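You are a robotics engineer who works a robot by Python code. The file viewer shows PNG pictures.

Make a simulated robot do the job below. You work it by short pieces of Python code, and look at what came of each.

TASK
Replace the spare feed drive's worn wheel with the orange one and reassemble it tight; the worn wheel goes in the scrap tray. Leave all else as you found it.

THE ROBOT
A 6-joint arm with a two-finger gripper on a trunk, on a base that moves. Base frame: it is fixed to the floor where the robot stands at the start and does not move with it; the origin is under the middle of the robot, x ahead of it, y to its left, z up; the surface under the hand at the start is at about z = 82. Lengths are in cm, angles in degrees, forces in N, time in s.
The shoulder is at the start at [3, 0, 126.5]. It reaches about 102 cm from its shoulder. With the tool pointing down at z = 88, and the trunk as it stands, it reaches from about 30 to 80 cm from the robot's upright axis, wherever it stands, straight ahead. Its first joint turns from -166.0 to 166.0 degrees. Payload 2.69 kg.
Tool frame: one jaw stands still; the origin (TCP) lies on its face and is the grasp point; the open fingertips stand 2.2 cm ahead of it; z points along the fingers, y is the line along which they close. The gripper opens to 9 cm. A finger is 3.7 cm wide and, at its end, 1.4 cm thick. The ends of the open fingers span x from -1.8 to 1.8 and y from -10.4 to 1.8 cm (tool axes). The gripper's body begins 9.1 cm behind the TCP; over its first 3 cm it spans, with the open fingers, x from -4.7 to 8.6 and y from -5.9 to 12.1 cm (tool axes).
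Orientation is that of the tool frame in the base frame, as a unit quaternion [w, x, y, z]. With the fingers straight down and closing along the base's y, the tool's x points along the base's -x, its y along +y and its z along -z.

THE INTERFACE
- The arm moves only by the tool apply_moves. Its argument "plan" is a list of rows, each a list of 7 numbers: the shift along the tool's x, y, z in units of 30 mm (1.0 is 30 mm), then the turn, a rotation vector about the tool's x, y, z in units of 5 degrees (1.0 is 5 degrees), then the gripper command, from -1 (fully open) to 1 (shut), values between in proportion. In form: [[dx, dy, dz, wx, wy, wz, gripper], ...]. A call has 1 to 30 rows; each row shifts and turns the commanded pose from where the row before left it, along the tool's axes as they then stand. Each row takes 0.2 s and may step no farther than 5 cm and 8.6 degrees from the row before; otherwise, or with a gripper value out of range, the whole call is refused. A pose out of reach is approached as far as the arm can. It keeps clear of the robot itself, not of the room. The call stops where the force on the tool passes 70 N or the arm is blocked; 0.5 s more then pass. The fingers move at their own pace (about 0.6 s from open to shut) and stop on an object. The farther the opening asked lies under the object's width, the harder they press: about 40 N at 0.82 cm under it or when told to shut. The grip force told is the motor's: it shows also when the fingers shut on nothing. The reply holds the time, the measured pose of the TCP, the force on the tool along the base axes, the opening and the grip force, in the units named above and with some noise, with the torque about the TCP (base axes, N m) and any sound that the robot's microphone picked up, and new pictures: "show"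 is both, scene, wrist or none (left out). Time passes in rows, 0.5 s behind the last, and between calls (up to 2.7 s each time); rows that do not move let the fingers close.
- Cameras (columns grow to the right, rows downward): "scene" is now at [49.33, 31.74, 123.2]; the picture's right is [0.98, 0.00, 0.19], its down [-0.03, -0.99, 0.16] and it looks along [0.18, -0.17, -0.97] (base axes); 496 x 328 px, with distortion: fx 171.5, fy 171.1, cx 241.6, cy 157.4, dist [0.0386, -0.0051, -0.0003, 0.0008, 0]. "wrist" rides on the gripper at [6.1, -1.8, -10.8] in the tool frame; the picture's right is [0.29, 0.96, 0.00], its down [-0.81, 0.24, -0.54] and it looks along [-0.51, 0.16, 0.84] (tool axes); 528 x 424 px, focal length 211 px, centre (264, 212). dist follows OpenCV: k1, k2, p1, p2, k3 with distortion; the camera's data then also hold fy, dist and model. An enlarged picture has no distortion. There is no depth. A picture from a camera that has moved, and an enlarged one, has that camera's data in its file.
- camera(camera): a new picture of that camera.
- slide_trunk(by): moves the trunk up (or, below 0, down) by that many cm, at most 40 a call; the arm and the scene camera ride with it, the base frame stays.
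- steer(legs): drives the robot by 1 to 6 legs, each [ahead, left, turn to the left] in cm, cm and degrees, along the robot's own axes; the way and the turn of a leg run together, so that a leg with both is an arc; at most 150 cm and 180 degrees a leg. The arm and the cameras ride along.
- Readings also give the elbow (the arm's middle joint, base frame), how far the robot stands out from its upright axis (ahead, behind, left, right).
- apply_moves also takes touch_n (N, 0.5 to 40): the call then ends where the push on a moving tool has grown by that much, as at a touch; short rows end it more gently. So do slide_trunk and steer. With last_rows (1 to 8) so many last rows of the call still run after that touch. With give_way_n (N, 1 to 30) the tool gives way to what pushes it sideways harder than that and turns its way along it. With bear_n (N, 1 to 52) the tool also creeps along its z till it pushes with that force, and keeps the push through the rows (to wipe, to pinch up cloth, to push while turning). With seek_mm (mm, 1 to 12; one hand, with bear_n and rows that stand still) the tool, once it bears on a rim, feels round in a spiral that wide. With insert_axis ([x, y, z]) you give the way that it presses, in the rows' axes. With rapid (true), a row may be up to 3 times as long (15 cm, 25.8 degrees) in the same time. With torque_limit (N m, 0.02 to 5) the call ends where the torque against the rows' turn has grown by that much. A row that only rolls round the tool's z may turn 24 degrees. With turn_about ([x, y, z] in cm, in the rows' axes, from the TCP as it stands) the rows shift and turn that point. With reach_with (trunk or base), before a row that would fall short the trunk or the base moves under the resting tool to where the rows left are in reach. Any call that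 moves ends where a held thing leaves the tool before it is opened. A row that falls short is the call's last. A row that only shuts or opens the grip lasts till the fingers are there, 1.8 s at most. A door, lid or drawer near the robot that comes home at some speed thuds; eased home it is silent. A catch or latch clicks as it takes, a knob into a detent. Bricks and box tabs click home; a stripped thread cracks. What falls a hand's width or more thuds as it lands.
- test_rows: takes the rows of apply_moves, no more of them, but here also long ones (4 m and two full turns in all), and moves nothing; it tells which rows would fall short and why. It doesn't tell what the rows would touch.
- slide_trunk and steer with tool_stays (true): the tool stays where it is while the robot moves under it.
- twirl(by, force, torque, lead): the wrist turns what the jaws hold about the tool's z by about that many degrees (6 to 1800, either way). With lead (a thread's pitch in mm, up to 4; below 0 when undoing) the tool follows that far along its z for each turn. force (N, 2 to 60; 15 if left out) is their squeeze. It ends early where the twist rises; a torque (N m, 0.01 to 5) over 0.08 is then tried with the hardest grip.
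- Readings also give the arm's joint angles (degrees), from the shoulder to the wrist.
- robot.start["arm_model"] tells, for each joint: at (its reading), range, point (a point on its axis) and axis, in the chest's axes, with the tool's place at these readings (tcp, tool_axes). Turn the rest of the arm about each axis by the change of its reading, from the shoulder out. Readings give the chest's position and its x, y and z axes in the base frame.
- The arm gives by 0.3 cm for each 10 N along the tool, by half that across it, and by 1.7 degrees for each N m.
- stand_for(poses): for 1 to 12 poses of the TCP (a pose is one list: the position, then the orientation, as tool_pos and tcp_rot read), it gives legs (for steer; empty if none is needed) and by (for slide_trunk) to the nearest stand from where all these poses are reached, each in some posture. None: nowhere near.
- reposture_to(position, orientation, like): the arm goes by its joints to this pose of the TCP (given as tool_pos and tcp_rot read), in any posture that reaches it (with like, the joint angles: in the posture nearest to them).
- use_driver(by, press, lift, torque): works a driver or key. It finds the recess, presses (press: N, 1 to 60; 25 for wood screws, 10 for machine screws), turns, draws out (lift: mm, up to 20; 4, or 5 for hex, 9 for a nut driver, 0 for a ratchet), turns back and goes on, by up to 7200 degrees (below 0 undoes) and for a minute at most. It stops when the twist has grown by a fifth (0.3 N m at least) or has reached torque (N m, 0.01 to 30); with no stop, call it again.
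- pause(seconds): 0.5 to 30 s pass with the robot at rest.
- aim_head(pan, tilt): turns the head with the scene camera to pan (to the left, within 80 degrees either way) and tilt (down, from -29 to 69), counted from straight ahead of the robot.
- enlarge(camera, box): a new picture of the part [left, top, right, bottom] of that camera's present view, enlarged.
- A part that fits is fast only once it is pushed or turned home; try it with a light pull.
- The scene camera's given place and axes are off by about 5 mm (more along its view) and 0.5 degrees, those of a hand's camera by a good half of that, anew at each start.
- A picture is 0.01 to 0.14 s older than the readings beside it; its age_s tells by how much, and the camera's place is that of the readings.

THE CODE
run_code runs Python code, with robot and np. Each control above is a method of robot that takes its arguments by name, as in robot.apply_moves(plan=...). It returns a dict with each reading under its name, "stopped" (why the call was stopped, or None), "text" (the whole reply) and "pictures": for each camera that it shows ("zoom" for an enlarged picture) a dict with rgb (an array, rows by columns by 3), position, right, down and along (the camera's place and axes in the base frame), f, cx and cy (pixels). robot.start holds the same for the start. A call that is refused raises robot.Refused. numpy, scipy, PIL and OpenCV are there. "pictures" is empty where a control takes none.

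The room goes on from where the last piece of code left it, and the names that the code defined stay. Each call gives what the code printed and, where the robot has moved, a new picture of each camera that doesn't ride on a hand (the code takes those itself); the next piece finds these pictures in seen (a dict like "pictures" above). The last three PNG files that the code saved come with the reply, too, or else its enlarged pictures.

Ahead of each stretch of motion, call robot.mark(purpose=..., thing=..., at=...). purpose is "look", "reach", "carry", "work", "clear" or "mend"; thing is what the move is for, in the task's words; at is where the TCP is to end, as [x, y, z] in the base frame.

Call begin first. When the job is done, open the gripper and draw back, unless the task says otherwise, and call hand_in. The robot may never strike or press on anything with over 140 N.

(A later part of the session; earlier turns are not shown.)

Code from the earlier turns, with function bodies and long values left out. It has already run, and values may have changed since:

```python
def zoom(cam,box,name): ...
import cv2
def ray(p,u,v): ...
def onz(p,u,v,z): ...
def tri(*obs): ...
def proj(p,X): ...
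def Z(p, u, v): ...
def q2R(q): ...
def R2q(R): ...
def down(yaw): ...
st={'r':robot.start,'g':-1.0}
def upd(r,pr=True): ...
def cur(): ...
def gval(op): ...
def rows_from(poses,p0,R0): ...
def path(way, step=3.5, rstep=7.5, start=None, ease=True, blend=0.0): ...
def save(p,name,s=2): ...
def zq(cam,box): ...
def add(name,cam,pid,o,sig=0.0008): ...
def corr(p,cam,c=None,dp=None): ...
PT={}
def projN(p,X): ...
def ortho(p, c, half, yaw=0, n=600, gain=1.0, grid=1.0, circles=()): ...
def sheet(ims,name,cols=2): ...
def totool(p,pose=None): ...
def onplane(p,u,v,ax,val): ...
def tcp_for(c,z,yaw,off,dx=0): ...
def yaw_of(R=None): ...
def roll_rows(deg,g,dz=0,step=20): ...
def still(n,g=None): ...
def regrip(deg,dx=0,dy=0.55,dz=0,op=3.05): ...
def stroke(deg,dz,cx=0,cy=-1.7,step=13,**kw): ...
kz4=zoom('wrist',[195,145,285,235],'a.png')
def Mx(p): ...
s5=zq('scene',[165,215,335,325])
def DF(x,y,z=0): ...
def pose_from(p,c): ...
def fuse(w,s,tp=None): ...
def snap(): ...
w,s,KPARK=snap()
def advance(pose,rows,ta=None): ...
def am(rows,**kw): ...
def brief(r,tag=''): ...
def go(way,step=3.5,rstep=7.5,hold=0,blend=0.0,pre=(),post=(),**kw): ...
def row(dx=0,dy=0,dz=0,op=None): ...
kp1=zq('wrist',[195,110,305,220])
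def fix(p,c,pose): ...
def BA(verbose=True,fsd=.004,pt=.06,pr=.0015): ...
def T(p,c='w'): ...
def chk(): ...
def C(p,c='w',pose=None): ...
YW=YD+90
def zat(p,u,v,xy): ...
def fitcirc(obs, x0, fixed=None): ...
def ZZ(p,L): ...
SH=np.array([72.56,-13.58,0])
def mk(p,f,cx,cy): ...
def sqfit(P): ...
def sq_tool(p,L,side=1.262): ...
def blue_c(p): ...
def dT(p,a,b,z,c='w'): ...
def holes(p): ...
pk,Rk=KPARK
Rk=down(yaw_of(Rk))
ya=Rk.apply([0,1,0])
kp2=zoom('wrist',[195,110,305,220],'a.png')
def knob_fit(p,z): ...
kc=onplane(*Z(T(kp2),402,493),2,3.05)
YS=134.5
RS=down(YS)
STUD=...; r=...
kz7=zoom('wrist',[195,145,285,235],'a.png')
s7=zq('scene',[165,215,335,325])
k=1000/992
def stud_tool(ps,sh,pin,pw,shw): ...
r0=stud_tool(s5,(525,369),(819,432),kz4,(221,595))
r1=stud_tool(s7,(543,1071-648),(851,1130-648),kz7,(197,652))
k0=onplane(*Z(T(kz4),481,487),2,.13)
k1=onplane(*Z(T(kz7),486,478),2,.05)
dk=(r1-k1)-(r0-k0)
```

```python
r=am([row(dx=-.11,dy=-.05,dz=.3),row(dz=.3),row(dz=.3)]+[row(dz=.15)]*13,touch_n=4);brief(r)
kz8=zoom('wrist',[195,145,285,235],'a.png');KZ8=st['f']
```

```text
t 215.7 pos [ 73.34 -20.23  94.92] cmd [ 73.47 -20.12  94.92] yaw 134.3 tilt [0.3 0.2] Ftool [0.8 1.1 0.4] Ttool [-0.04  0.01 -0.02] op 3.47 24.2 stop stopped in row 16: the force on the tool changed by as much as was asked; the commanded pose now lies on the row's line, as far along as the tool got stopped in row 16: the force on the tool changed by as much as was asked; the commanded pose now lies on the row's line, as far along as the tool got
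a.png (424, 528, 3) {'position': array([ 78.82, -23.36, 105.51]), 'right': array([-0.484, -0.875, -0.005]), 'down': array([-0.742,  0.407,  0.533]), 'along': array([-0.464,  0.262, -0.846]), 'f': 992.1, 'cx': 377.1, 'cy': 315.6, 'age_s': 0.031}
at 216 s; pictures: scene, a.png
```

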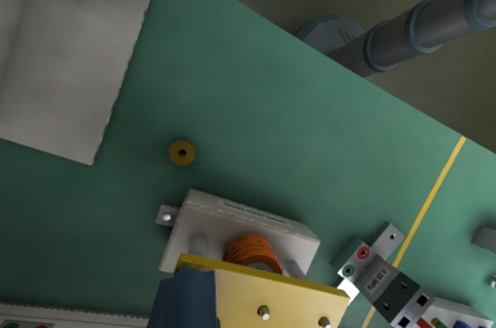

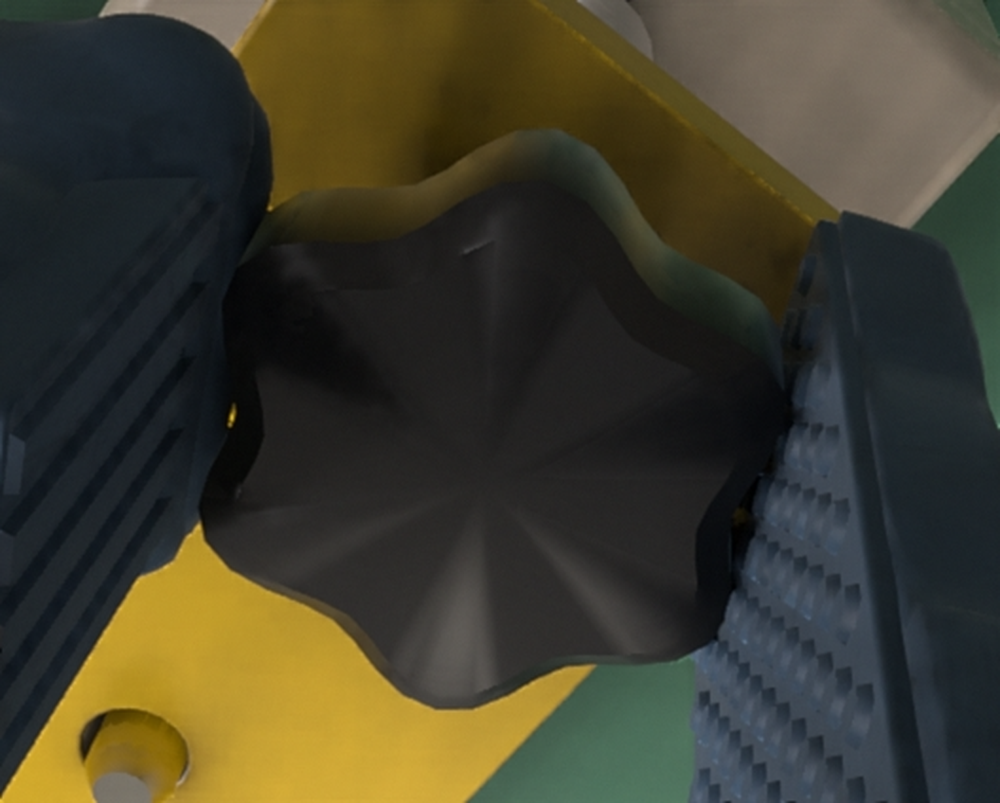

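```python
robot.mark(purpose='work',thing='star knob of the spare feed drive',at=tcp_for(STUD,94.5,YS,1.7).round(1).tolist())
def stroke(deg,dz,pre=0,step=13,**kw):
    rows=roll_rows(deg,st['g'],dz=dz,step=step);rows[0][2]+=pre/3
    r=am(rows+still(3),turn_about=[0,-1.71,0],rapid=step>8.5,**kw);brief(r,'stroke');return r
KS=[]
r=stroke(-240,-.11,pre=.12,torque_limit=.45);KS.append(zq('wrist',[195,145,285,235]))
if not r['stopped']:
    r=regrip(240,dz=.1);KS.append(zq('wrist',[195,145,285,235]))
sheet([np.clip(k['rgb']*2.,0,255).astype(np.uint8) for k in [kz8]+KS],'a.png')
```

```text
stroke t 220.3 pos [ 76.33 -19.56  94.83] cmd [ 76.34 -19.38  94.7 ] yaw -105.6 tilt [-0.2  0.1] Ftool [-1.7  1.4 -3.7] Ttool [ 0.29 -0.03 -0.06] op 3.47 24.3 stop None
regrip t 226.2 pos [ 73.4  -20.26  94.71] cmd [ 73.45 -20.16  94.77] yaw 134.7 tilt [-0.   0.1] Ftool [0.5 1.3 0. ] Ttool [-0.04  0.09 -0.  ] op 3.47 19.9 stop None
at 226 s; pictures: scene, a.png
```

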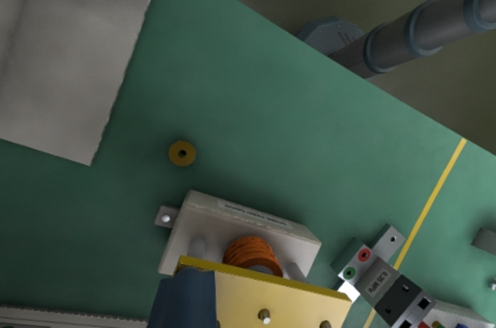

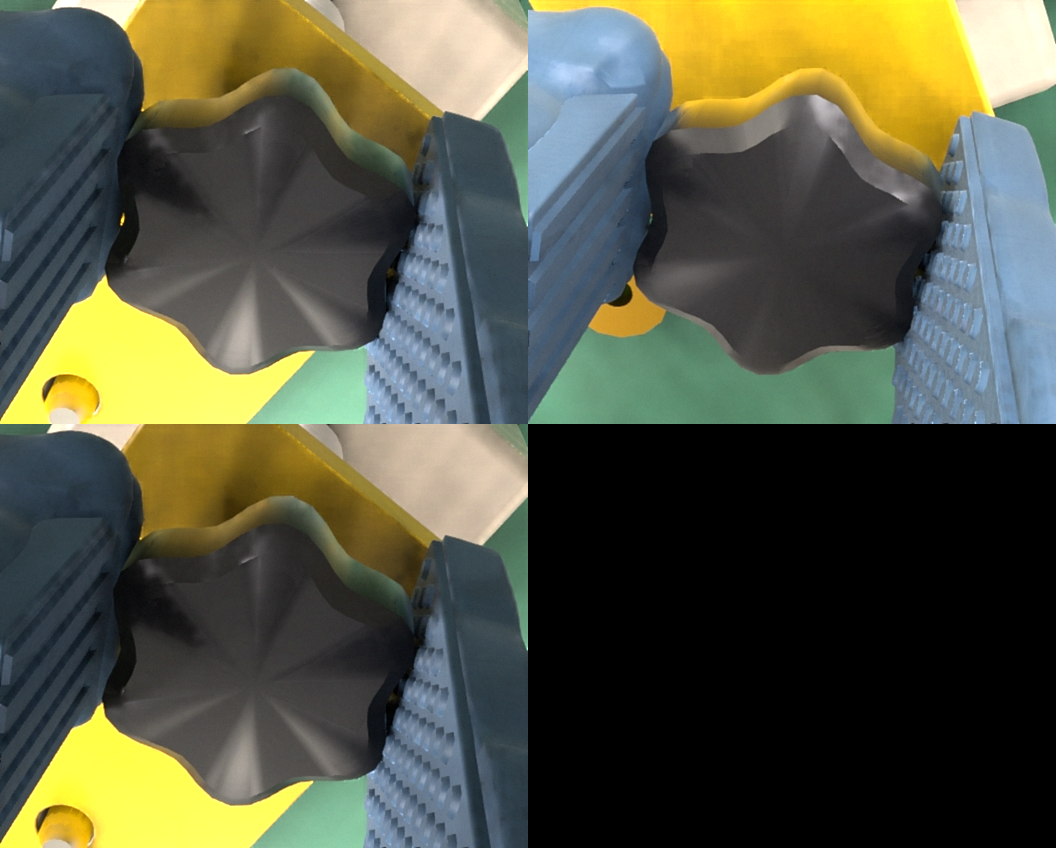

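```python
for i in range(2):
    r=stroke(-240,-.10,pre=.08,torque_limit=.45)
    if r['stopped']: break
    r=regrip(240,dz=.09,op=3.05 if i==0 else 2.4);KS.append(zq('wrist',[195,145,285,235]))
    if r['stopped']: break
sheet([np.clip(k['rgb']*2.,0,255).astype(np.uint8) for k in KS[1:]],'a.png')
```

```text
stroke t 230.9 pos [ 76.31 -19.56  94.66] cmd [ 76.32 -19.42  94.59] yaw -105.8 tilt [-0.   0.2] Ftool [-4.   7.4 -0.6] Ttool [ 0.32  0.01 -0.14] op 3.47 19.5 stop None
regrip t 236.9 pos [ 73.41 -20.23  94.54] cmd [ 73.44 -20.18  94.64] yaw 134.7 tilt [-0.1 -0.1] Ftool [ 0.5  0.3 -0. ] Ttool [-0.18 -0.01 -0.04] op 3.32 12.0 stop None
stroke t 241.6 pos [ 76.33 -19.61  94.4 ] cmd [ 76.3  -19.43  94.46] yaw -105.9 tilt [0.1 0.2] Ftool [-3.5  1.   0.2] Ttool [-0.09 -0.02 -0.03] op 3.32 12.3 stop None
regrip t 247.0 pos [ 73.35 -20.14  94.14] cmd [ 73.41 -20.17  94.43] yaw 134.5 tilt [-0.6 -0.3] Ftool [-0.5 -0.5  0.4] Ttool [-0.52 -0.04 -0.02] op 3.28 33.7 stop None
at 247 s; pictures: scene, a.png
```

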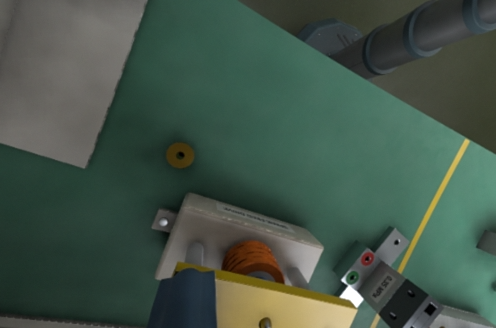

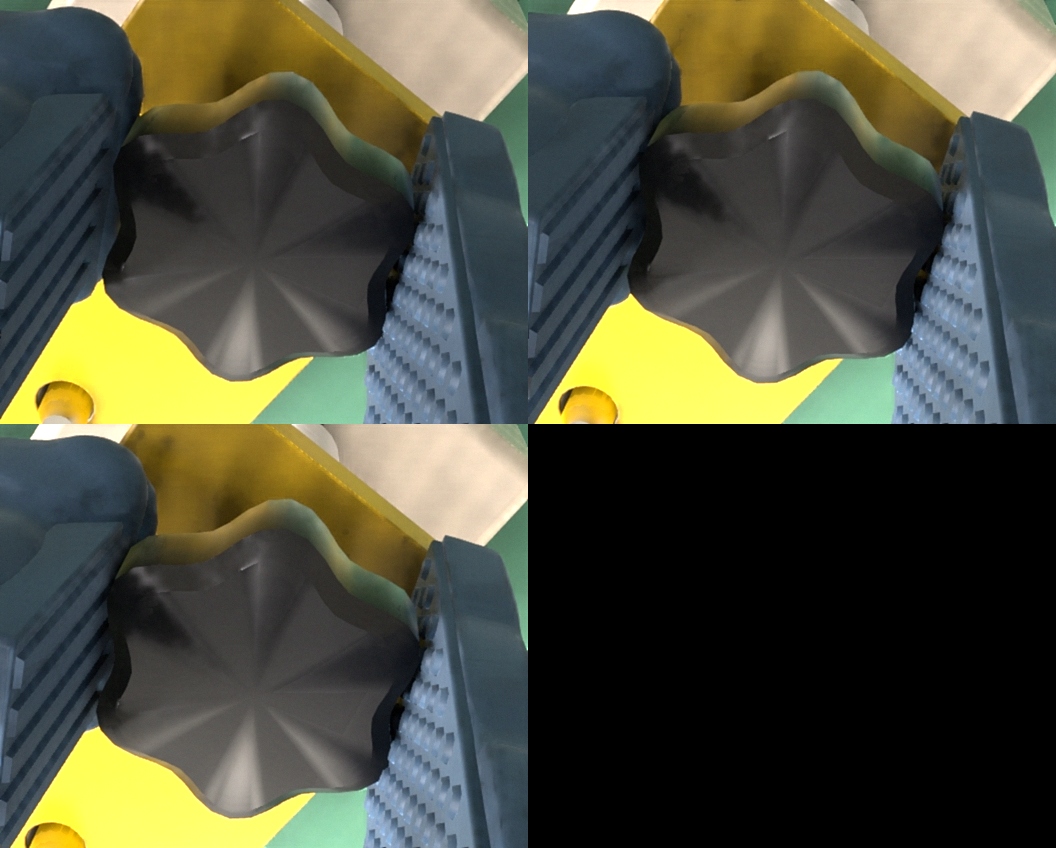

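```python
r=am([row(op=3.9),row(dy=.12,op=4.0),row(dz=-.3,op=4.0),row(dy=-.12,op=3.7),row(op=2.5)]+still(3,gval(2.5)));brief(r)
KS.append(zq('wrist',[195,145,285,235]))
rows=roll_rows(-200,st['g'],dz=-.07,step=8.4)
r=am(rows+still(3),turn_about=[0,-1.71,0],torque_limit=.6);brief(r);print(r['text'])
KS.append(zq('wrist',[195,145,285,235]))
sheet([np.clip(k['rgb']*2.,0,255).astype(np.uint8) for k in KS[-2:]],'a.png')
```

```text
t 249.6 pos [ 73.34 -20.09  94.78] cmd [ 73.41 -20.17  94.73] yaw 134.5 tilt [ 0.1 -0.1] Ftool [-2.4  1.5 -0.1] Ttool [-0.06 -0.01 -0.03] op 3.38 36.6 stop None
 t 255.3 pos [ 76.28 -18.5   94.73] cmd [ 76.19 -18.26  94.65] yaw -65.7 tilt [-0.  -0.1] Ftool [-6.2  1.4  0.1] Ttool [ 0.03 -0.01 -0.11] op 3.38 36.9 stop None
t: 255.3
tool_pos: [76.32, -18.49, 94.68]
tcp_rot: [0.001, 0.543, 0.84, -0.001]
wrist_force: [3.7, -5.7, 0.2]
mean force: [3.77, -5.05, -0.12]
wrist_torque: [-0.02, 0.02, 0.11]
opening: 3.38
finger_force: 36.9
joint angles: [14.0, 74.5, 0.0, 44.2, -0.1, 61.0, 51.7]
elbow: [42.19, -9.9, 133.41]
joints allow a turn about the tool's z of: [120.0, -220.0]
trunk travel left (down, up): [-33.3, 20.7]
robot x, y, heading: [-0.02, 0.06, -0.1]
stands out: [89.8, 27.0, 27.0, 27.0]
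chest position: [0.71, -0.35, 126.44]
chest axes: [[1.0, -0.0017, -0.0052], [0.0017, 1.0, 0.0017], [0.0052, -0.0017, 1.0]]
head pan, tilt: [-10.9, 9.6]
at 255 s; pictures: scene, a.png
```

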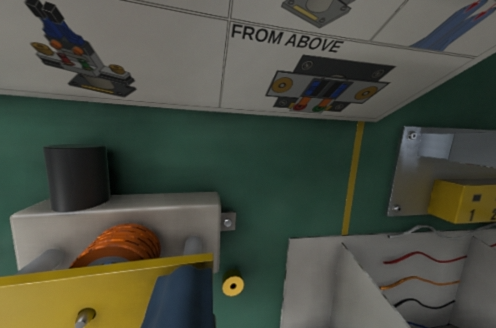

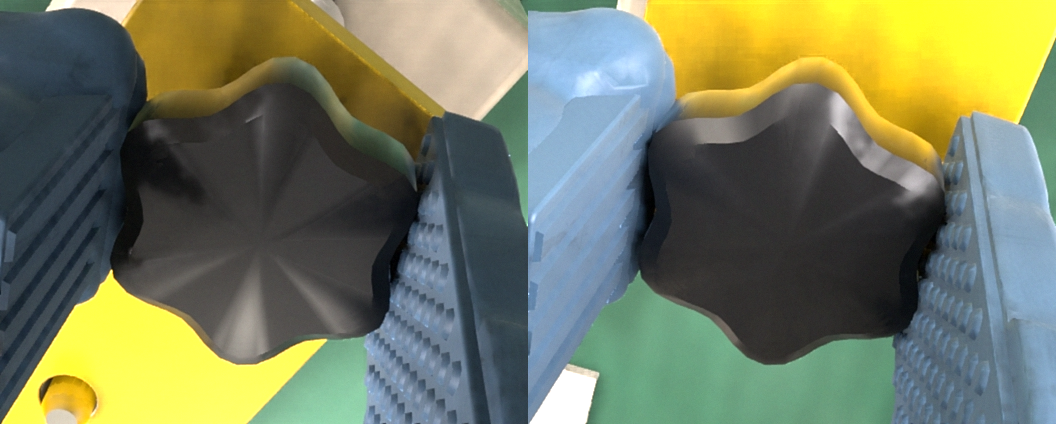

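```python
def knobT(r):
    R=st['f'][1].inv();F=R.apply(r.get('mean force',r['wrist_force']));return round(R.apply(r['wrist_torque'])[2]-.017*F[0],2)
r=am(roll_rows(-40,st['g'],dz=-.02,step=8.4)+still(2),turn_about=[0,-1.71,0],torque_limit=.6);brief(r);print('knob torque',knobT(r))
if not r['stopped']:
    r=regrip(240,dz=0,op=2.5)
    r=am(roll_rows(-200,st['g'],dz=-.07,step=8.4)+still(3),turn_about=[0,-1.71,0],torque_limit=.6);brief(r);print(r['text']);print('knob torque',knobT(r))
KS.append(zoom('wrist',[195,145,285,235],'a.png'))
```

```text
t 257.0 pos [ 76.22 -19.65  94.6 ] cmd [ 76.28 -19.42  94.63] yaw -105.5 tilt [-0.1 -0. ] Ftool [-3.8  4.2 -0.1] Ttool [-0.02  0.05 -0.07] op 3.38 36.2 stop None
knob torque -0.01
regrip t 262.6 pos [ 73.28 -20.07  94.86] cmd [ 73.37 -20.14  94.7 ] yaw 134.8 tilt [-0.  -0.2] Ftool [0.1 0.1 0.2] Ttool [-0.13  0.01 -0.05] op 3.38 35.0 stop None
 t 268.3 pos [ 75.42 -17.49  94.78] cmd [ 75.42 -17.49  94.78] yaw -29.3 tilt [ 0.  -0.1] Ftool [ 0.1 -0.2 -0.3] Ttool [0.32 0.07 0.37] op 3.33 32.4 stop stopped in row 21: the torque grew by the amount asked; the commanded pose is now the measured one stopped in row 21: the torque grew by the amount asked; the commanded pose is now the measured one
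t: 268.3
tool_pos: [75.39, -17.54, 94.77]
tcp_rot: [0.001, 0.253, 0.968, -0.001]
wrist_force: [-0.2, -0.1, 0.3]
wrist_torque: [-0.24, 0.22, -0.37]
opening: 3.33
finger_force: 32.4
joint angles: [13.5, 72.3, 0.0, 49.0, -0.1, 58.4, 15.8]
elbow: [42.22, -9.72, 135.04]
joints allow a turn about the tool's z of: [150.0, -180.0]
trunk travel left (down, up): [-33.3, 20.7]
robot x, y, heading: [-0.02, 0.06, -0.1]
stands out: [86.5, 27.0, 27.0, 27.0]
chest position: [0.6, -0.18, 126.49]
chest axes: [[1.0, -0.0015, -0.0044], [0.0015, 1.0, 0.0009], [0.0044, -0.001, 1.0]]
head pan, tilt: [-10.9, 9.6]
stopped in row 21: the torque grew by the amount asked; the commanded pose is now the measured one
knob torque 0.37
a.png (424, 528, 3) {'position': array([ 69.2 , -16.03, 105.43]), 'right': array([ 0.217,  0.976, -0.002]), 'down': array([ 0.824, -0.183,  0.537]), 'along': array([ 0.524, -0.118, -0.844]), 'f': 992.1, 'cx': 377.1, 'cy': 315.6, 'age_s': 0.044}
at 268 s; pictures: scene, a.png
```

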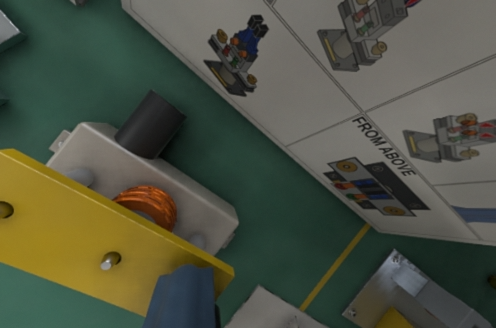

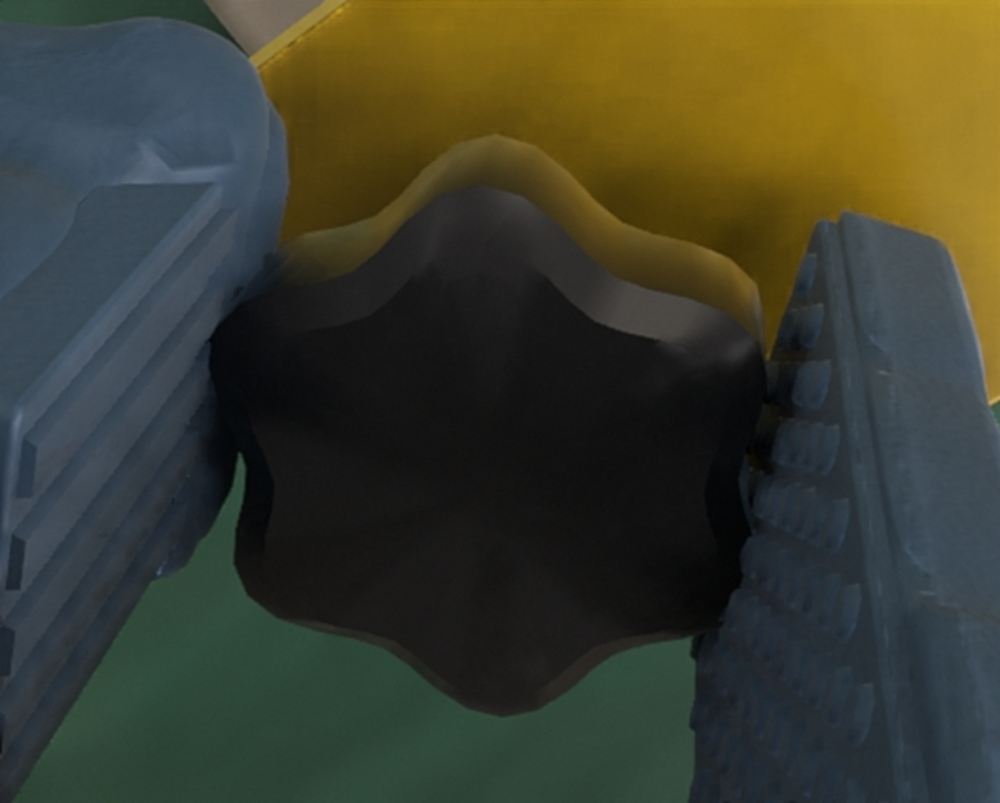

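```python
ims=[ortho(C(KS[-1]),[*STUD[:2],94.25],2.4,gain=2.5,circles=(1.9,),grid=.5,n=400)]
for i in range(5):
    r=am([[0,0,0,0,0,1.0/5,1]]*3+still(2,1),turn_about=[0,-1.71,0]);brief(r);tq=knobT(r);print('knob torque',tq)
    ims.append(ortho(C(zq('wrist',[195,145,285,235])),[*STUD[:2],94.25],2.4,gain=2.5,circles=(1.9,),grid=.5,n=400))
    if r['stopped'] or tq<-.8: break
sheet(ims,'a.png',3)
```

```text
t 269.3 pos [ 75.44 -17.55  94.76] cmd [ 75.48 -17.54  94.78] yaw -30.6 tilt [-0.  -0.3] Ftool [ 1.4 -0.3 -0.7] Ttool [-0.05 -0.03 -0.48] op 3.33 33.1 stop None
knob torque -0.5
 t 270.4 pos [ 75.59 -17.65  94.72] cmd [ 75.56 -17.61  94.76] yaw -33.5 tilt [-0.2 -0.3] Ftool [ 1.7 -0.  -0.2] Ttool [-0.23 -0.11 -0.41] op 3.36 33.2 stop None
knob torque -0.44
 t 271.5 pos [ 75.65 -17.67  94.75] cmd [ 75.64 -17.66  94.76] yaw -36.4 tilt [-0.2 -0.2] Ftool [-1.2 -0.3 -0.2] Ttool [ 0.03  0.04 -0.77] op 3.36 33.7 stop None
knob torque -0.75
 t 272.6 pos [ 75.69 -17.66  94.78] cmd [ 75.71 -17.7   94.76] yaw -39.5 tilt [-0.  -0.3] Ftool [ 1.4  1.1 -0.1] Ttool [-0.24 -0.12 -0.62] op 3.36 33.4 stop None
knob torque -0.64
 t 273.7 pos [ 75.76 -17.79  94.75] cmd [ 75.77 -17.76  94.76] yaw -42.3 tilt [-0.1 -0.1] Ftool [1.3 2.4 0.3] Ttool [ 0.04 -0.01 -0.73] op 3.36 33.0 stop None
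knob torque -0.75
at 274 s; pictures: scene, a.png
```

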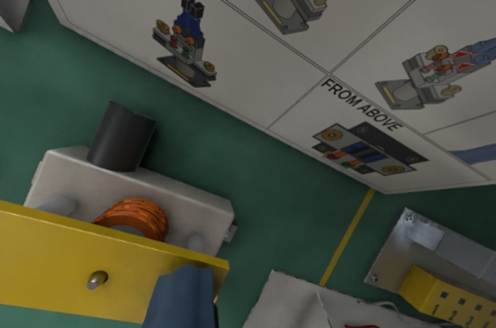

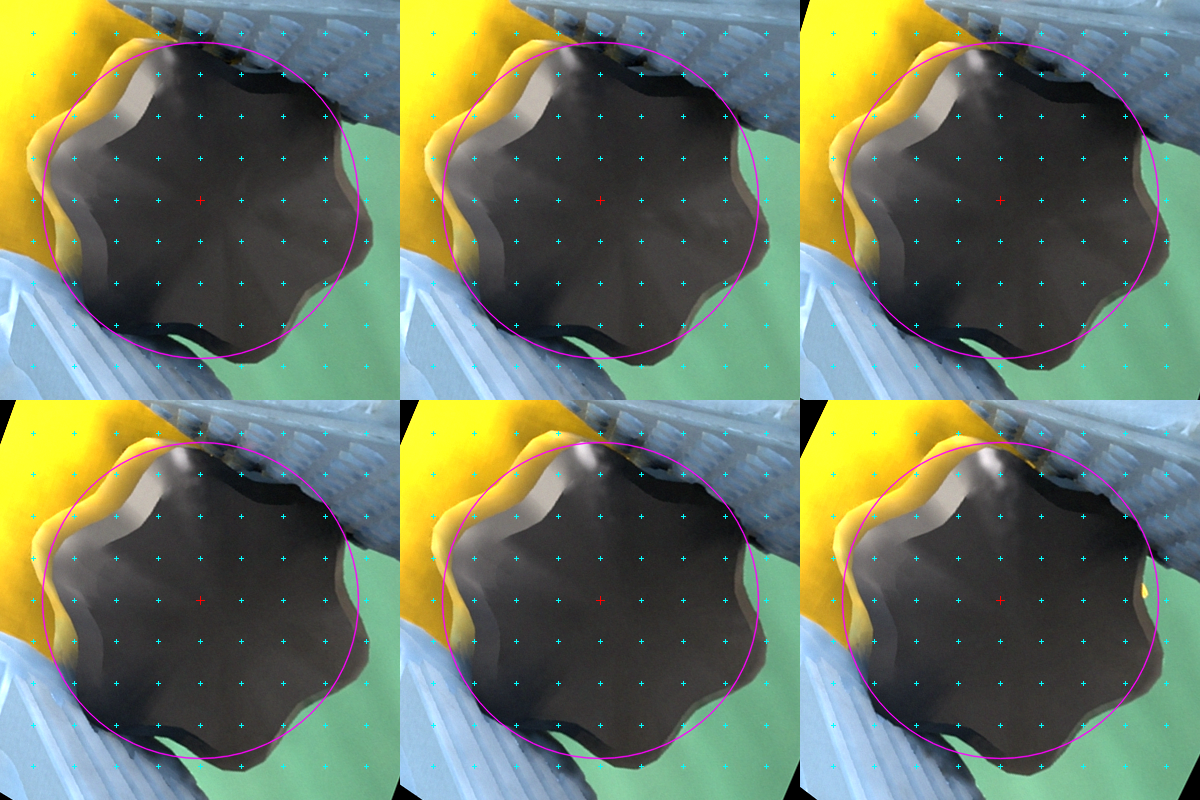

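```python
go_=gval(4.5)
rows=[[0,0,0,0,0,0,go_],[0,.5/3,.1/3,0,0,0,go_]]+roll_rows(22,go_,step=8.4)+[[0,-.5/3,0,0,0,0,gval(3.7)],[0,0,0,0,0,0,1]]+still(2,1)
r=am(rows,turn_about=[0,-2.21,0]);brief(r)
def kim():
    im=ortho(C(zq('wrist',[195,145,285,235])),[*STUD[:2],94.25],2.4,yaw=-38.5,gain=2.5,circles=(1.9,),grid=.5,n=400);cv2.line(im,(0,200),(400,200),(255,0,0),1);return im
ims=[kim()]
for i in range(3):
    r=am([[0,0,0,0,0,2.0/5,1]]*3+still(2,1),turn_about=[0,-1.71,0]);brief(r);tq=knobT(r);print('knob torque',tq)
    ims.append(kim())
    if r['stopped'] or tq<-.98: break
sheet(ims,'a.png',2)
```

```text
t 276.7 pos [ 75.14 -17.39  94.63] cmd [ 75.19 -17.41  94.65] yaw -21.8 tilt [0.1 0.2] Ftool [ 0.2 -1.9  0.1] Ttool [-0.32  0.05 -0.16] op 3.4 39.7 stop None
 t 278.3 pos [ 75.43 -17.47  94.58] cmd [ 75.38 -17.48  94.63] yaw -27.2 tilt [ 0.1 -0.4] Ftool [ 0.1  0.7 -0.1] Ttool [ 0.18 -0.   -0.47] op 3.37 39.9 stop None
knob torque -0.47
 t 279.5 pos [ 75.55 -17.56  94.57] cmd [ 75.54 -17.57  94.63] yaw -33.4 tilt [ 0.  -0.2] Ftool [1.9 2.4 0.3] Ttool [ 0.15 -0.06 -0.26] op 3.37 40.2 stop None
knob torque -0.29
 t 280.5 pos [ 75.74 -17.79  94.58] cmd [ 75.68 -17.68  94.63] yaw -38.5 tilt [-0.1 -0.3] Ftool [-1.3  2.4 -0.1] Ttool [-0.23 -0.11 -0.57] op 3.31 40.0 stop None
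knob torque -0.55
at 281 s; pictures: scene, a.png
```

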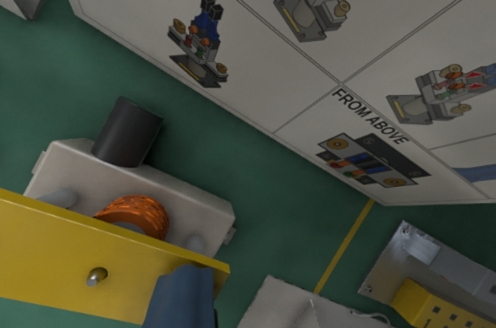

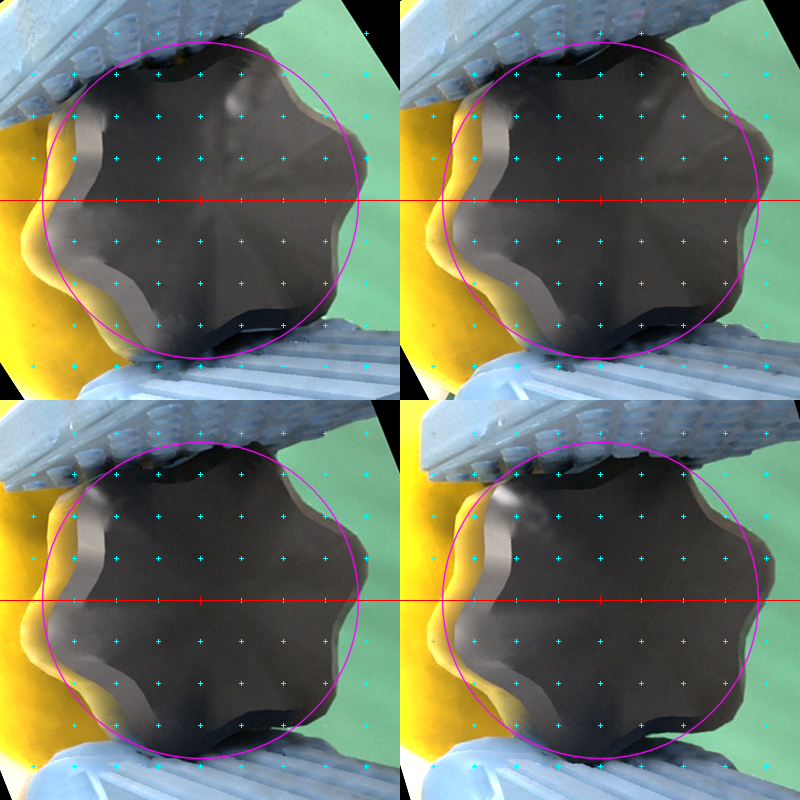

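```python
robot.mark(purpose='clear',thing='star knob of the spare feed drive',at=[56,-12,110])
p0=st['cmd'][0];R0=st['cmd'][1]
r=go([(p0+R0.apply([0,.5,0])+[0,0,8],R0,6.0),(np.array([56,-12,110.]),down(0),9.0)],pre=[row(op=3.9),row(op=4.5),row(dy=.5,op=5.0)],step=2.8,blend=1.1)
print(r['text'])
save(st['w'],'w.png');PF=st['f']
u=proj(C(st['w']),[72.6,-13.6,89]);af=zoom('wrist',[int(u[0]-85),int(u[1]-68),int(u[0]+85),int(u[1]+68)],'a.png')
u=proj(C(st['s'],'s'),[72.6,-13.6,88]);v0=int(min(u[1]-60,208));bf=zoom('scene',[int(u[0]-90),v0,int(u[0]+90),v0+120],'b.png')
```

```text
t 284.4 pos [ 55.99 -11.97 110.11] cmd [ 56.   -11.99 110.03] yaw -0.8 tilt [ 0.4 -0.1] Ftool [ 0.3 -0.3  0.4] Ttool [-0.02 -0.01 -0.03] op 8.83 0.1 stop None
t: 284.4
tool_pos: [56.0, -11.98, 110.11]
tcp_rot: [0.003, 0.007, 1.0, 0.0]
wrist_force: [-0.3, -0.3, -0.4]
wrist_torque: [0.02, -0.01, 0.03]
opening: 8.83
finger_force: 0.1
joint angles: [12.6, 32.4, 0.0, 104.2, 0.0, 42.9, -11.9]
elbow: [27.52, -5.54, 158.48]
joints allow a turn about the tool's z of: [180.0, -160.0]
trunk travel left (down, up): [-33.3, 20.7]
robot x, y, heading: [-0.02, 0.06, -0.1]
stands out: [62.1, 27.0, 27.0, 27.0]
chest position: [0.38, -0.01, 126.43]
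chest axes: [[1.0, -0.0016, -0.0032], [0.0016, 1.0, 0.0006], [0.0032, -0.0006, 1.0]]
head pan, tilt: [-10.9, 9.6]
a.png (424, 528, 3) {'position': array([ 49.77, -13.75, 120.7 ]), 'right': array([-0.276,  0.961, -0.004]), 'down': array([0.807, 0.234, 0.542]), 'along': array([ 0.522,  0.146, -0.84 ]), 'f': 654.0, 'cx': 369.6, 'cy': 193.4, 'age_s': 0.047}
b.png (324, 496, 3) {'position': array([ 57.89,  -2.07, 116.9 ]), 'right': array([ 0.981, -0.013,  0.194]), 'down': array([-0.046, -0.985,  0.165]), 'along': array([ 0.189, -0.171, -0.967]), 'f': 466.7, 'cx': 131.1, 'cy': 87.8, 'age_s': 0.034}
at 284 s; pictures: scene, w.png, a.png, b.png
```

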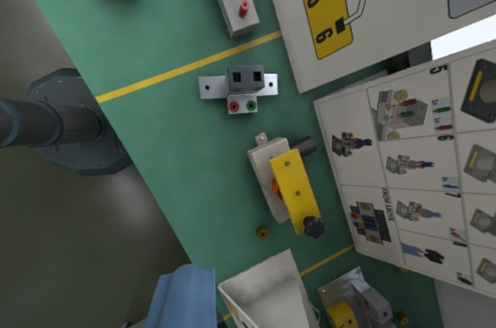

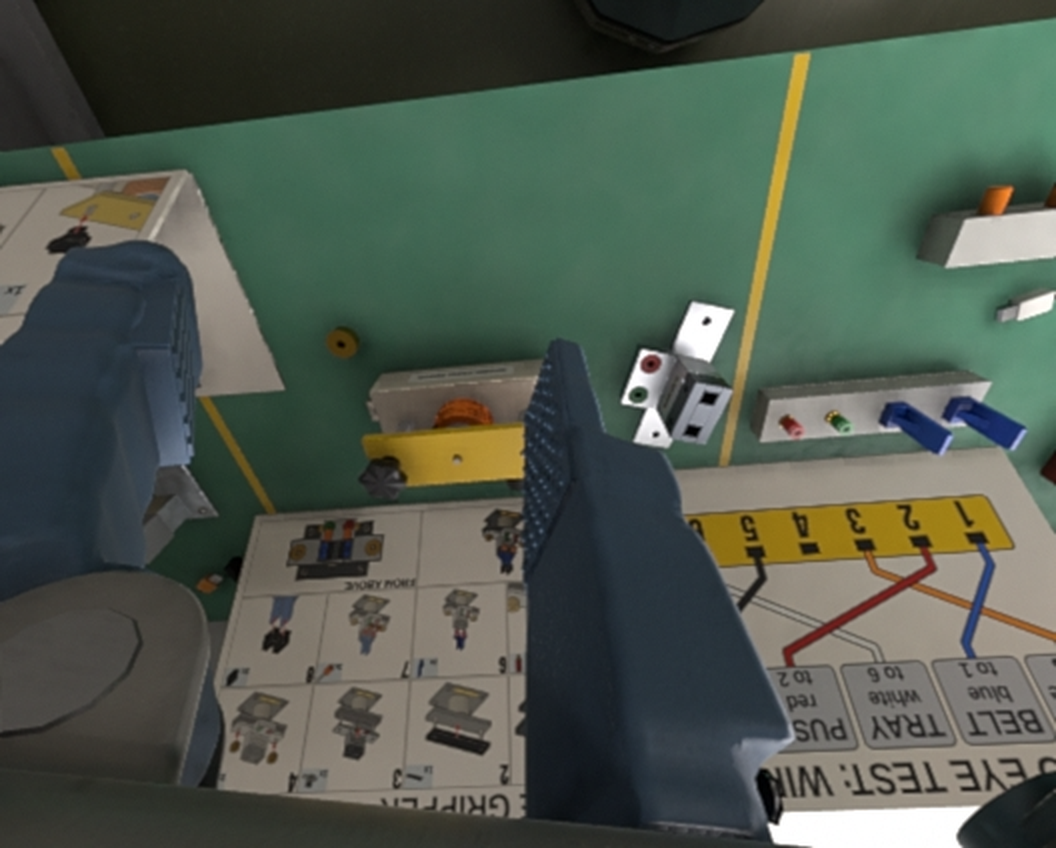

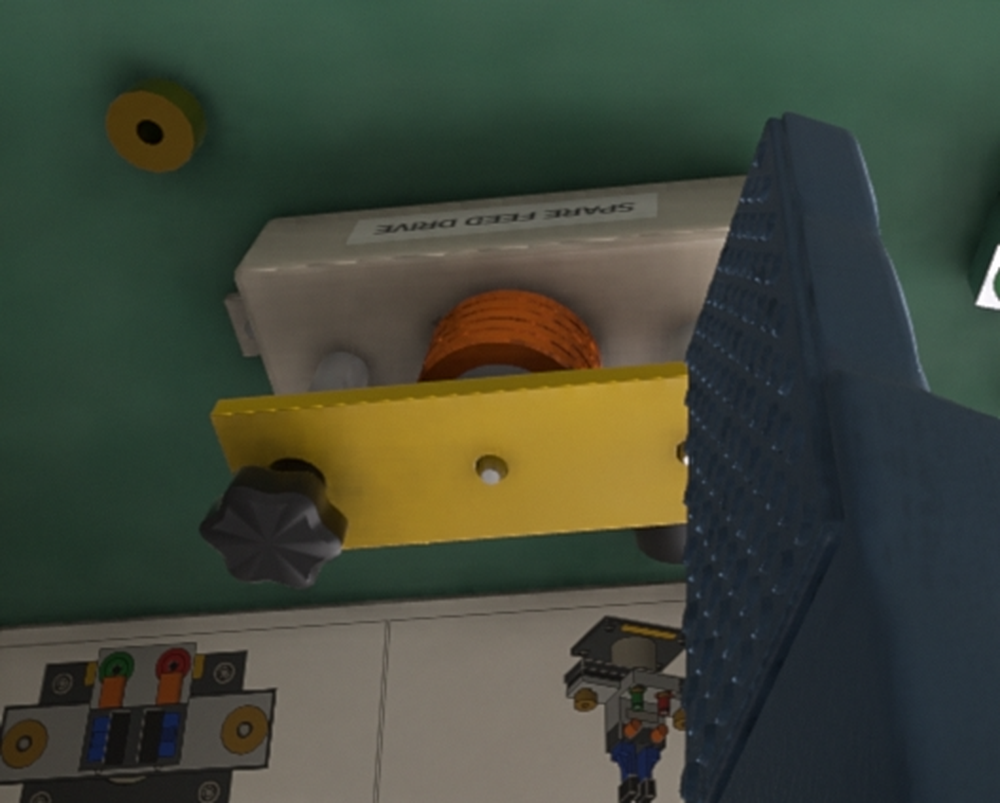

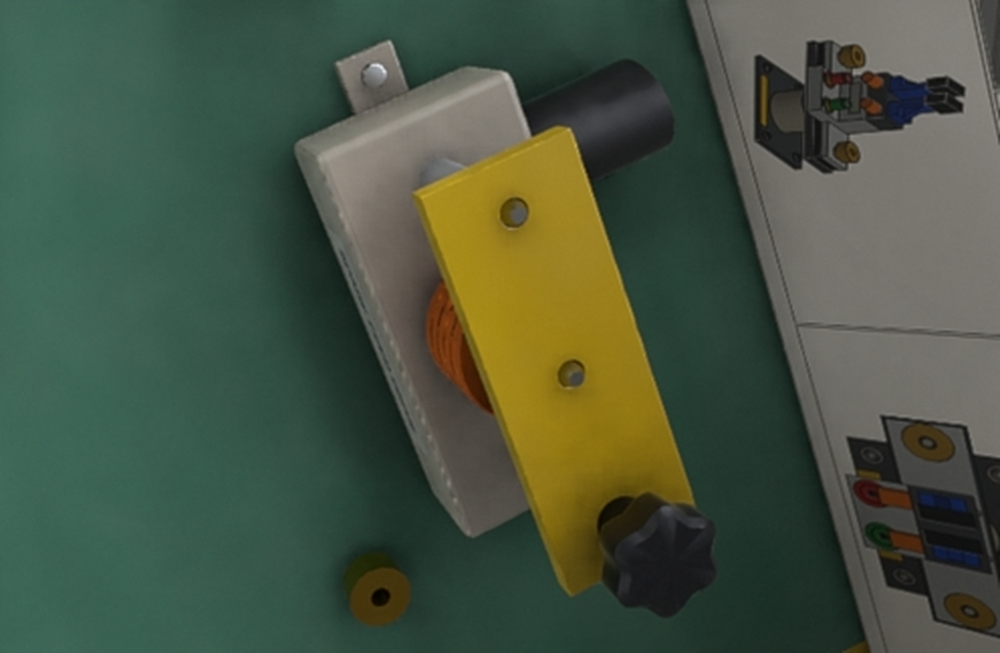

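```python
qa,qb=C(af,'w',PF),C(bf,'s',PF)
for n,a,b in(('knob',(269,539),(667,558)),('shaft',(490,477),(577,381)),('pc3',(211,417),(572,596)),('nut',(149,131),(381,597))):
    print(n,tri(Z(qa,*a),Z(qb,*b)),'z by wrist',round(zat(*Z(qa,*a),PT[n]),2),'before',PT[n].round(2))
print('gripper part',onz(C(st['w']),707/2,321/2,82.9),PT['hole'],'board',onz(C(st['w']),284/2,389/2,82.25),PT['basec'])
```

```text
knob (array([ 75.05, -19.08,  94.18]), [0.05, 0.05]) z by wrist 94.63 before [ 74.69 -19.01  94.55]
shaft (array([ 72.58, -13.58,  92.61]), [0.0, 0.0]) z by wrist 92.59 before [ 72.59 -13.56  92.42]
pc3 (array([ 73.09, -21.51,  91.98]), [0.01, 0.01]) z by wrist 92.17 before [ 72.93 -21.52  91.94]
nut (array([ 69.09, -26.32,  83.78]), [0.01, 0.01]) z by wrist 83.95 before [ 68.97 -26.27  83.83]
gripper part [58.083  5.648 82.9  ] [58.091  5.469 82.908] board [ 76.466 -32.191  82.25 ] [ 76.381 -32.082  82.245]
at 284 s; pictures: none, as the robot has not moved
```

Request:
hand_in()

```text
Handed in.
```

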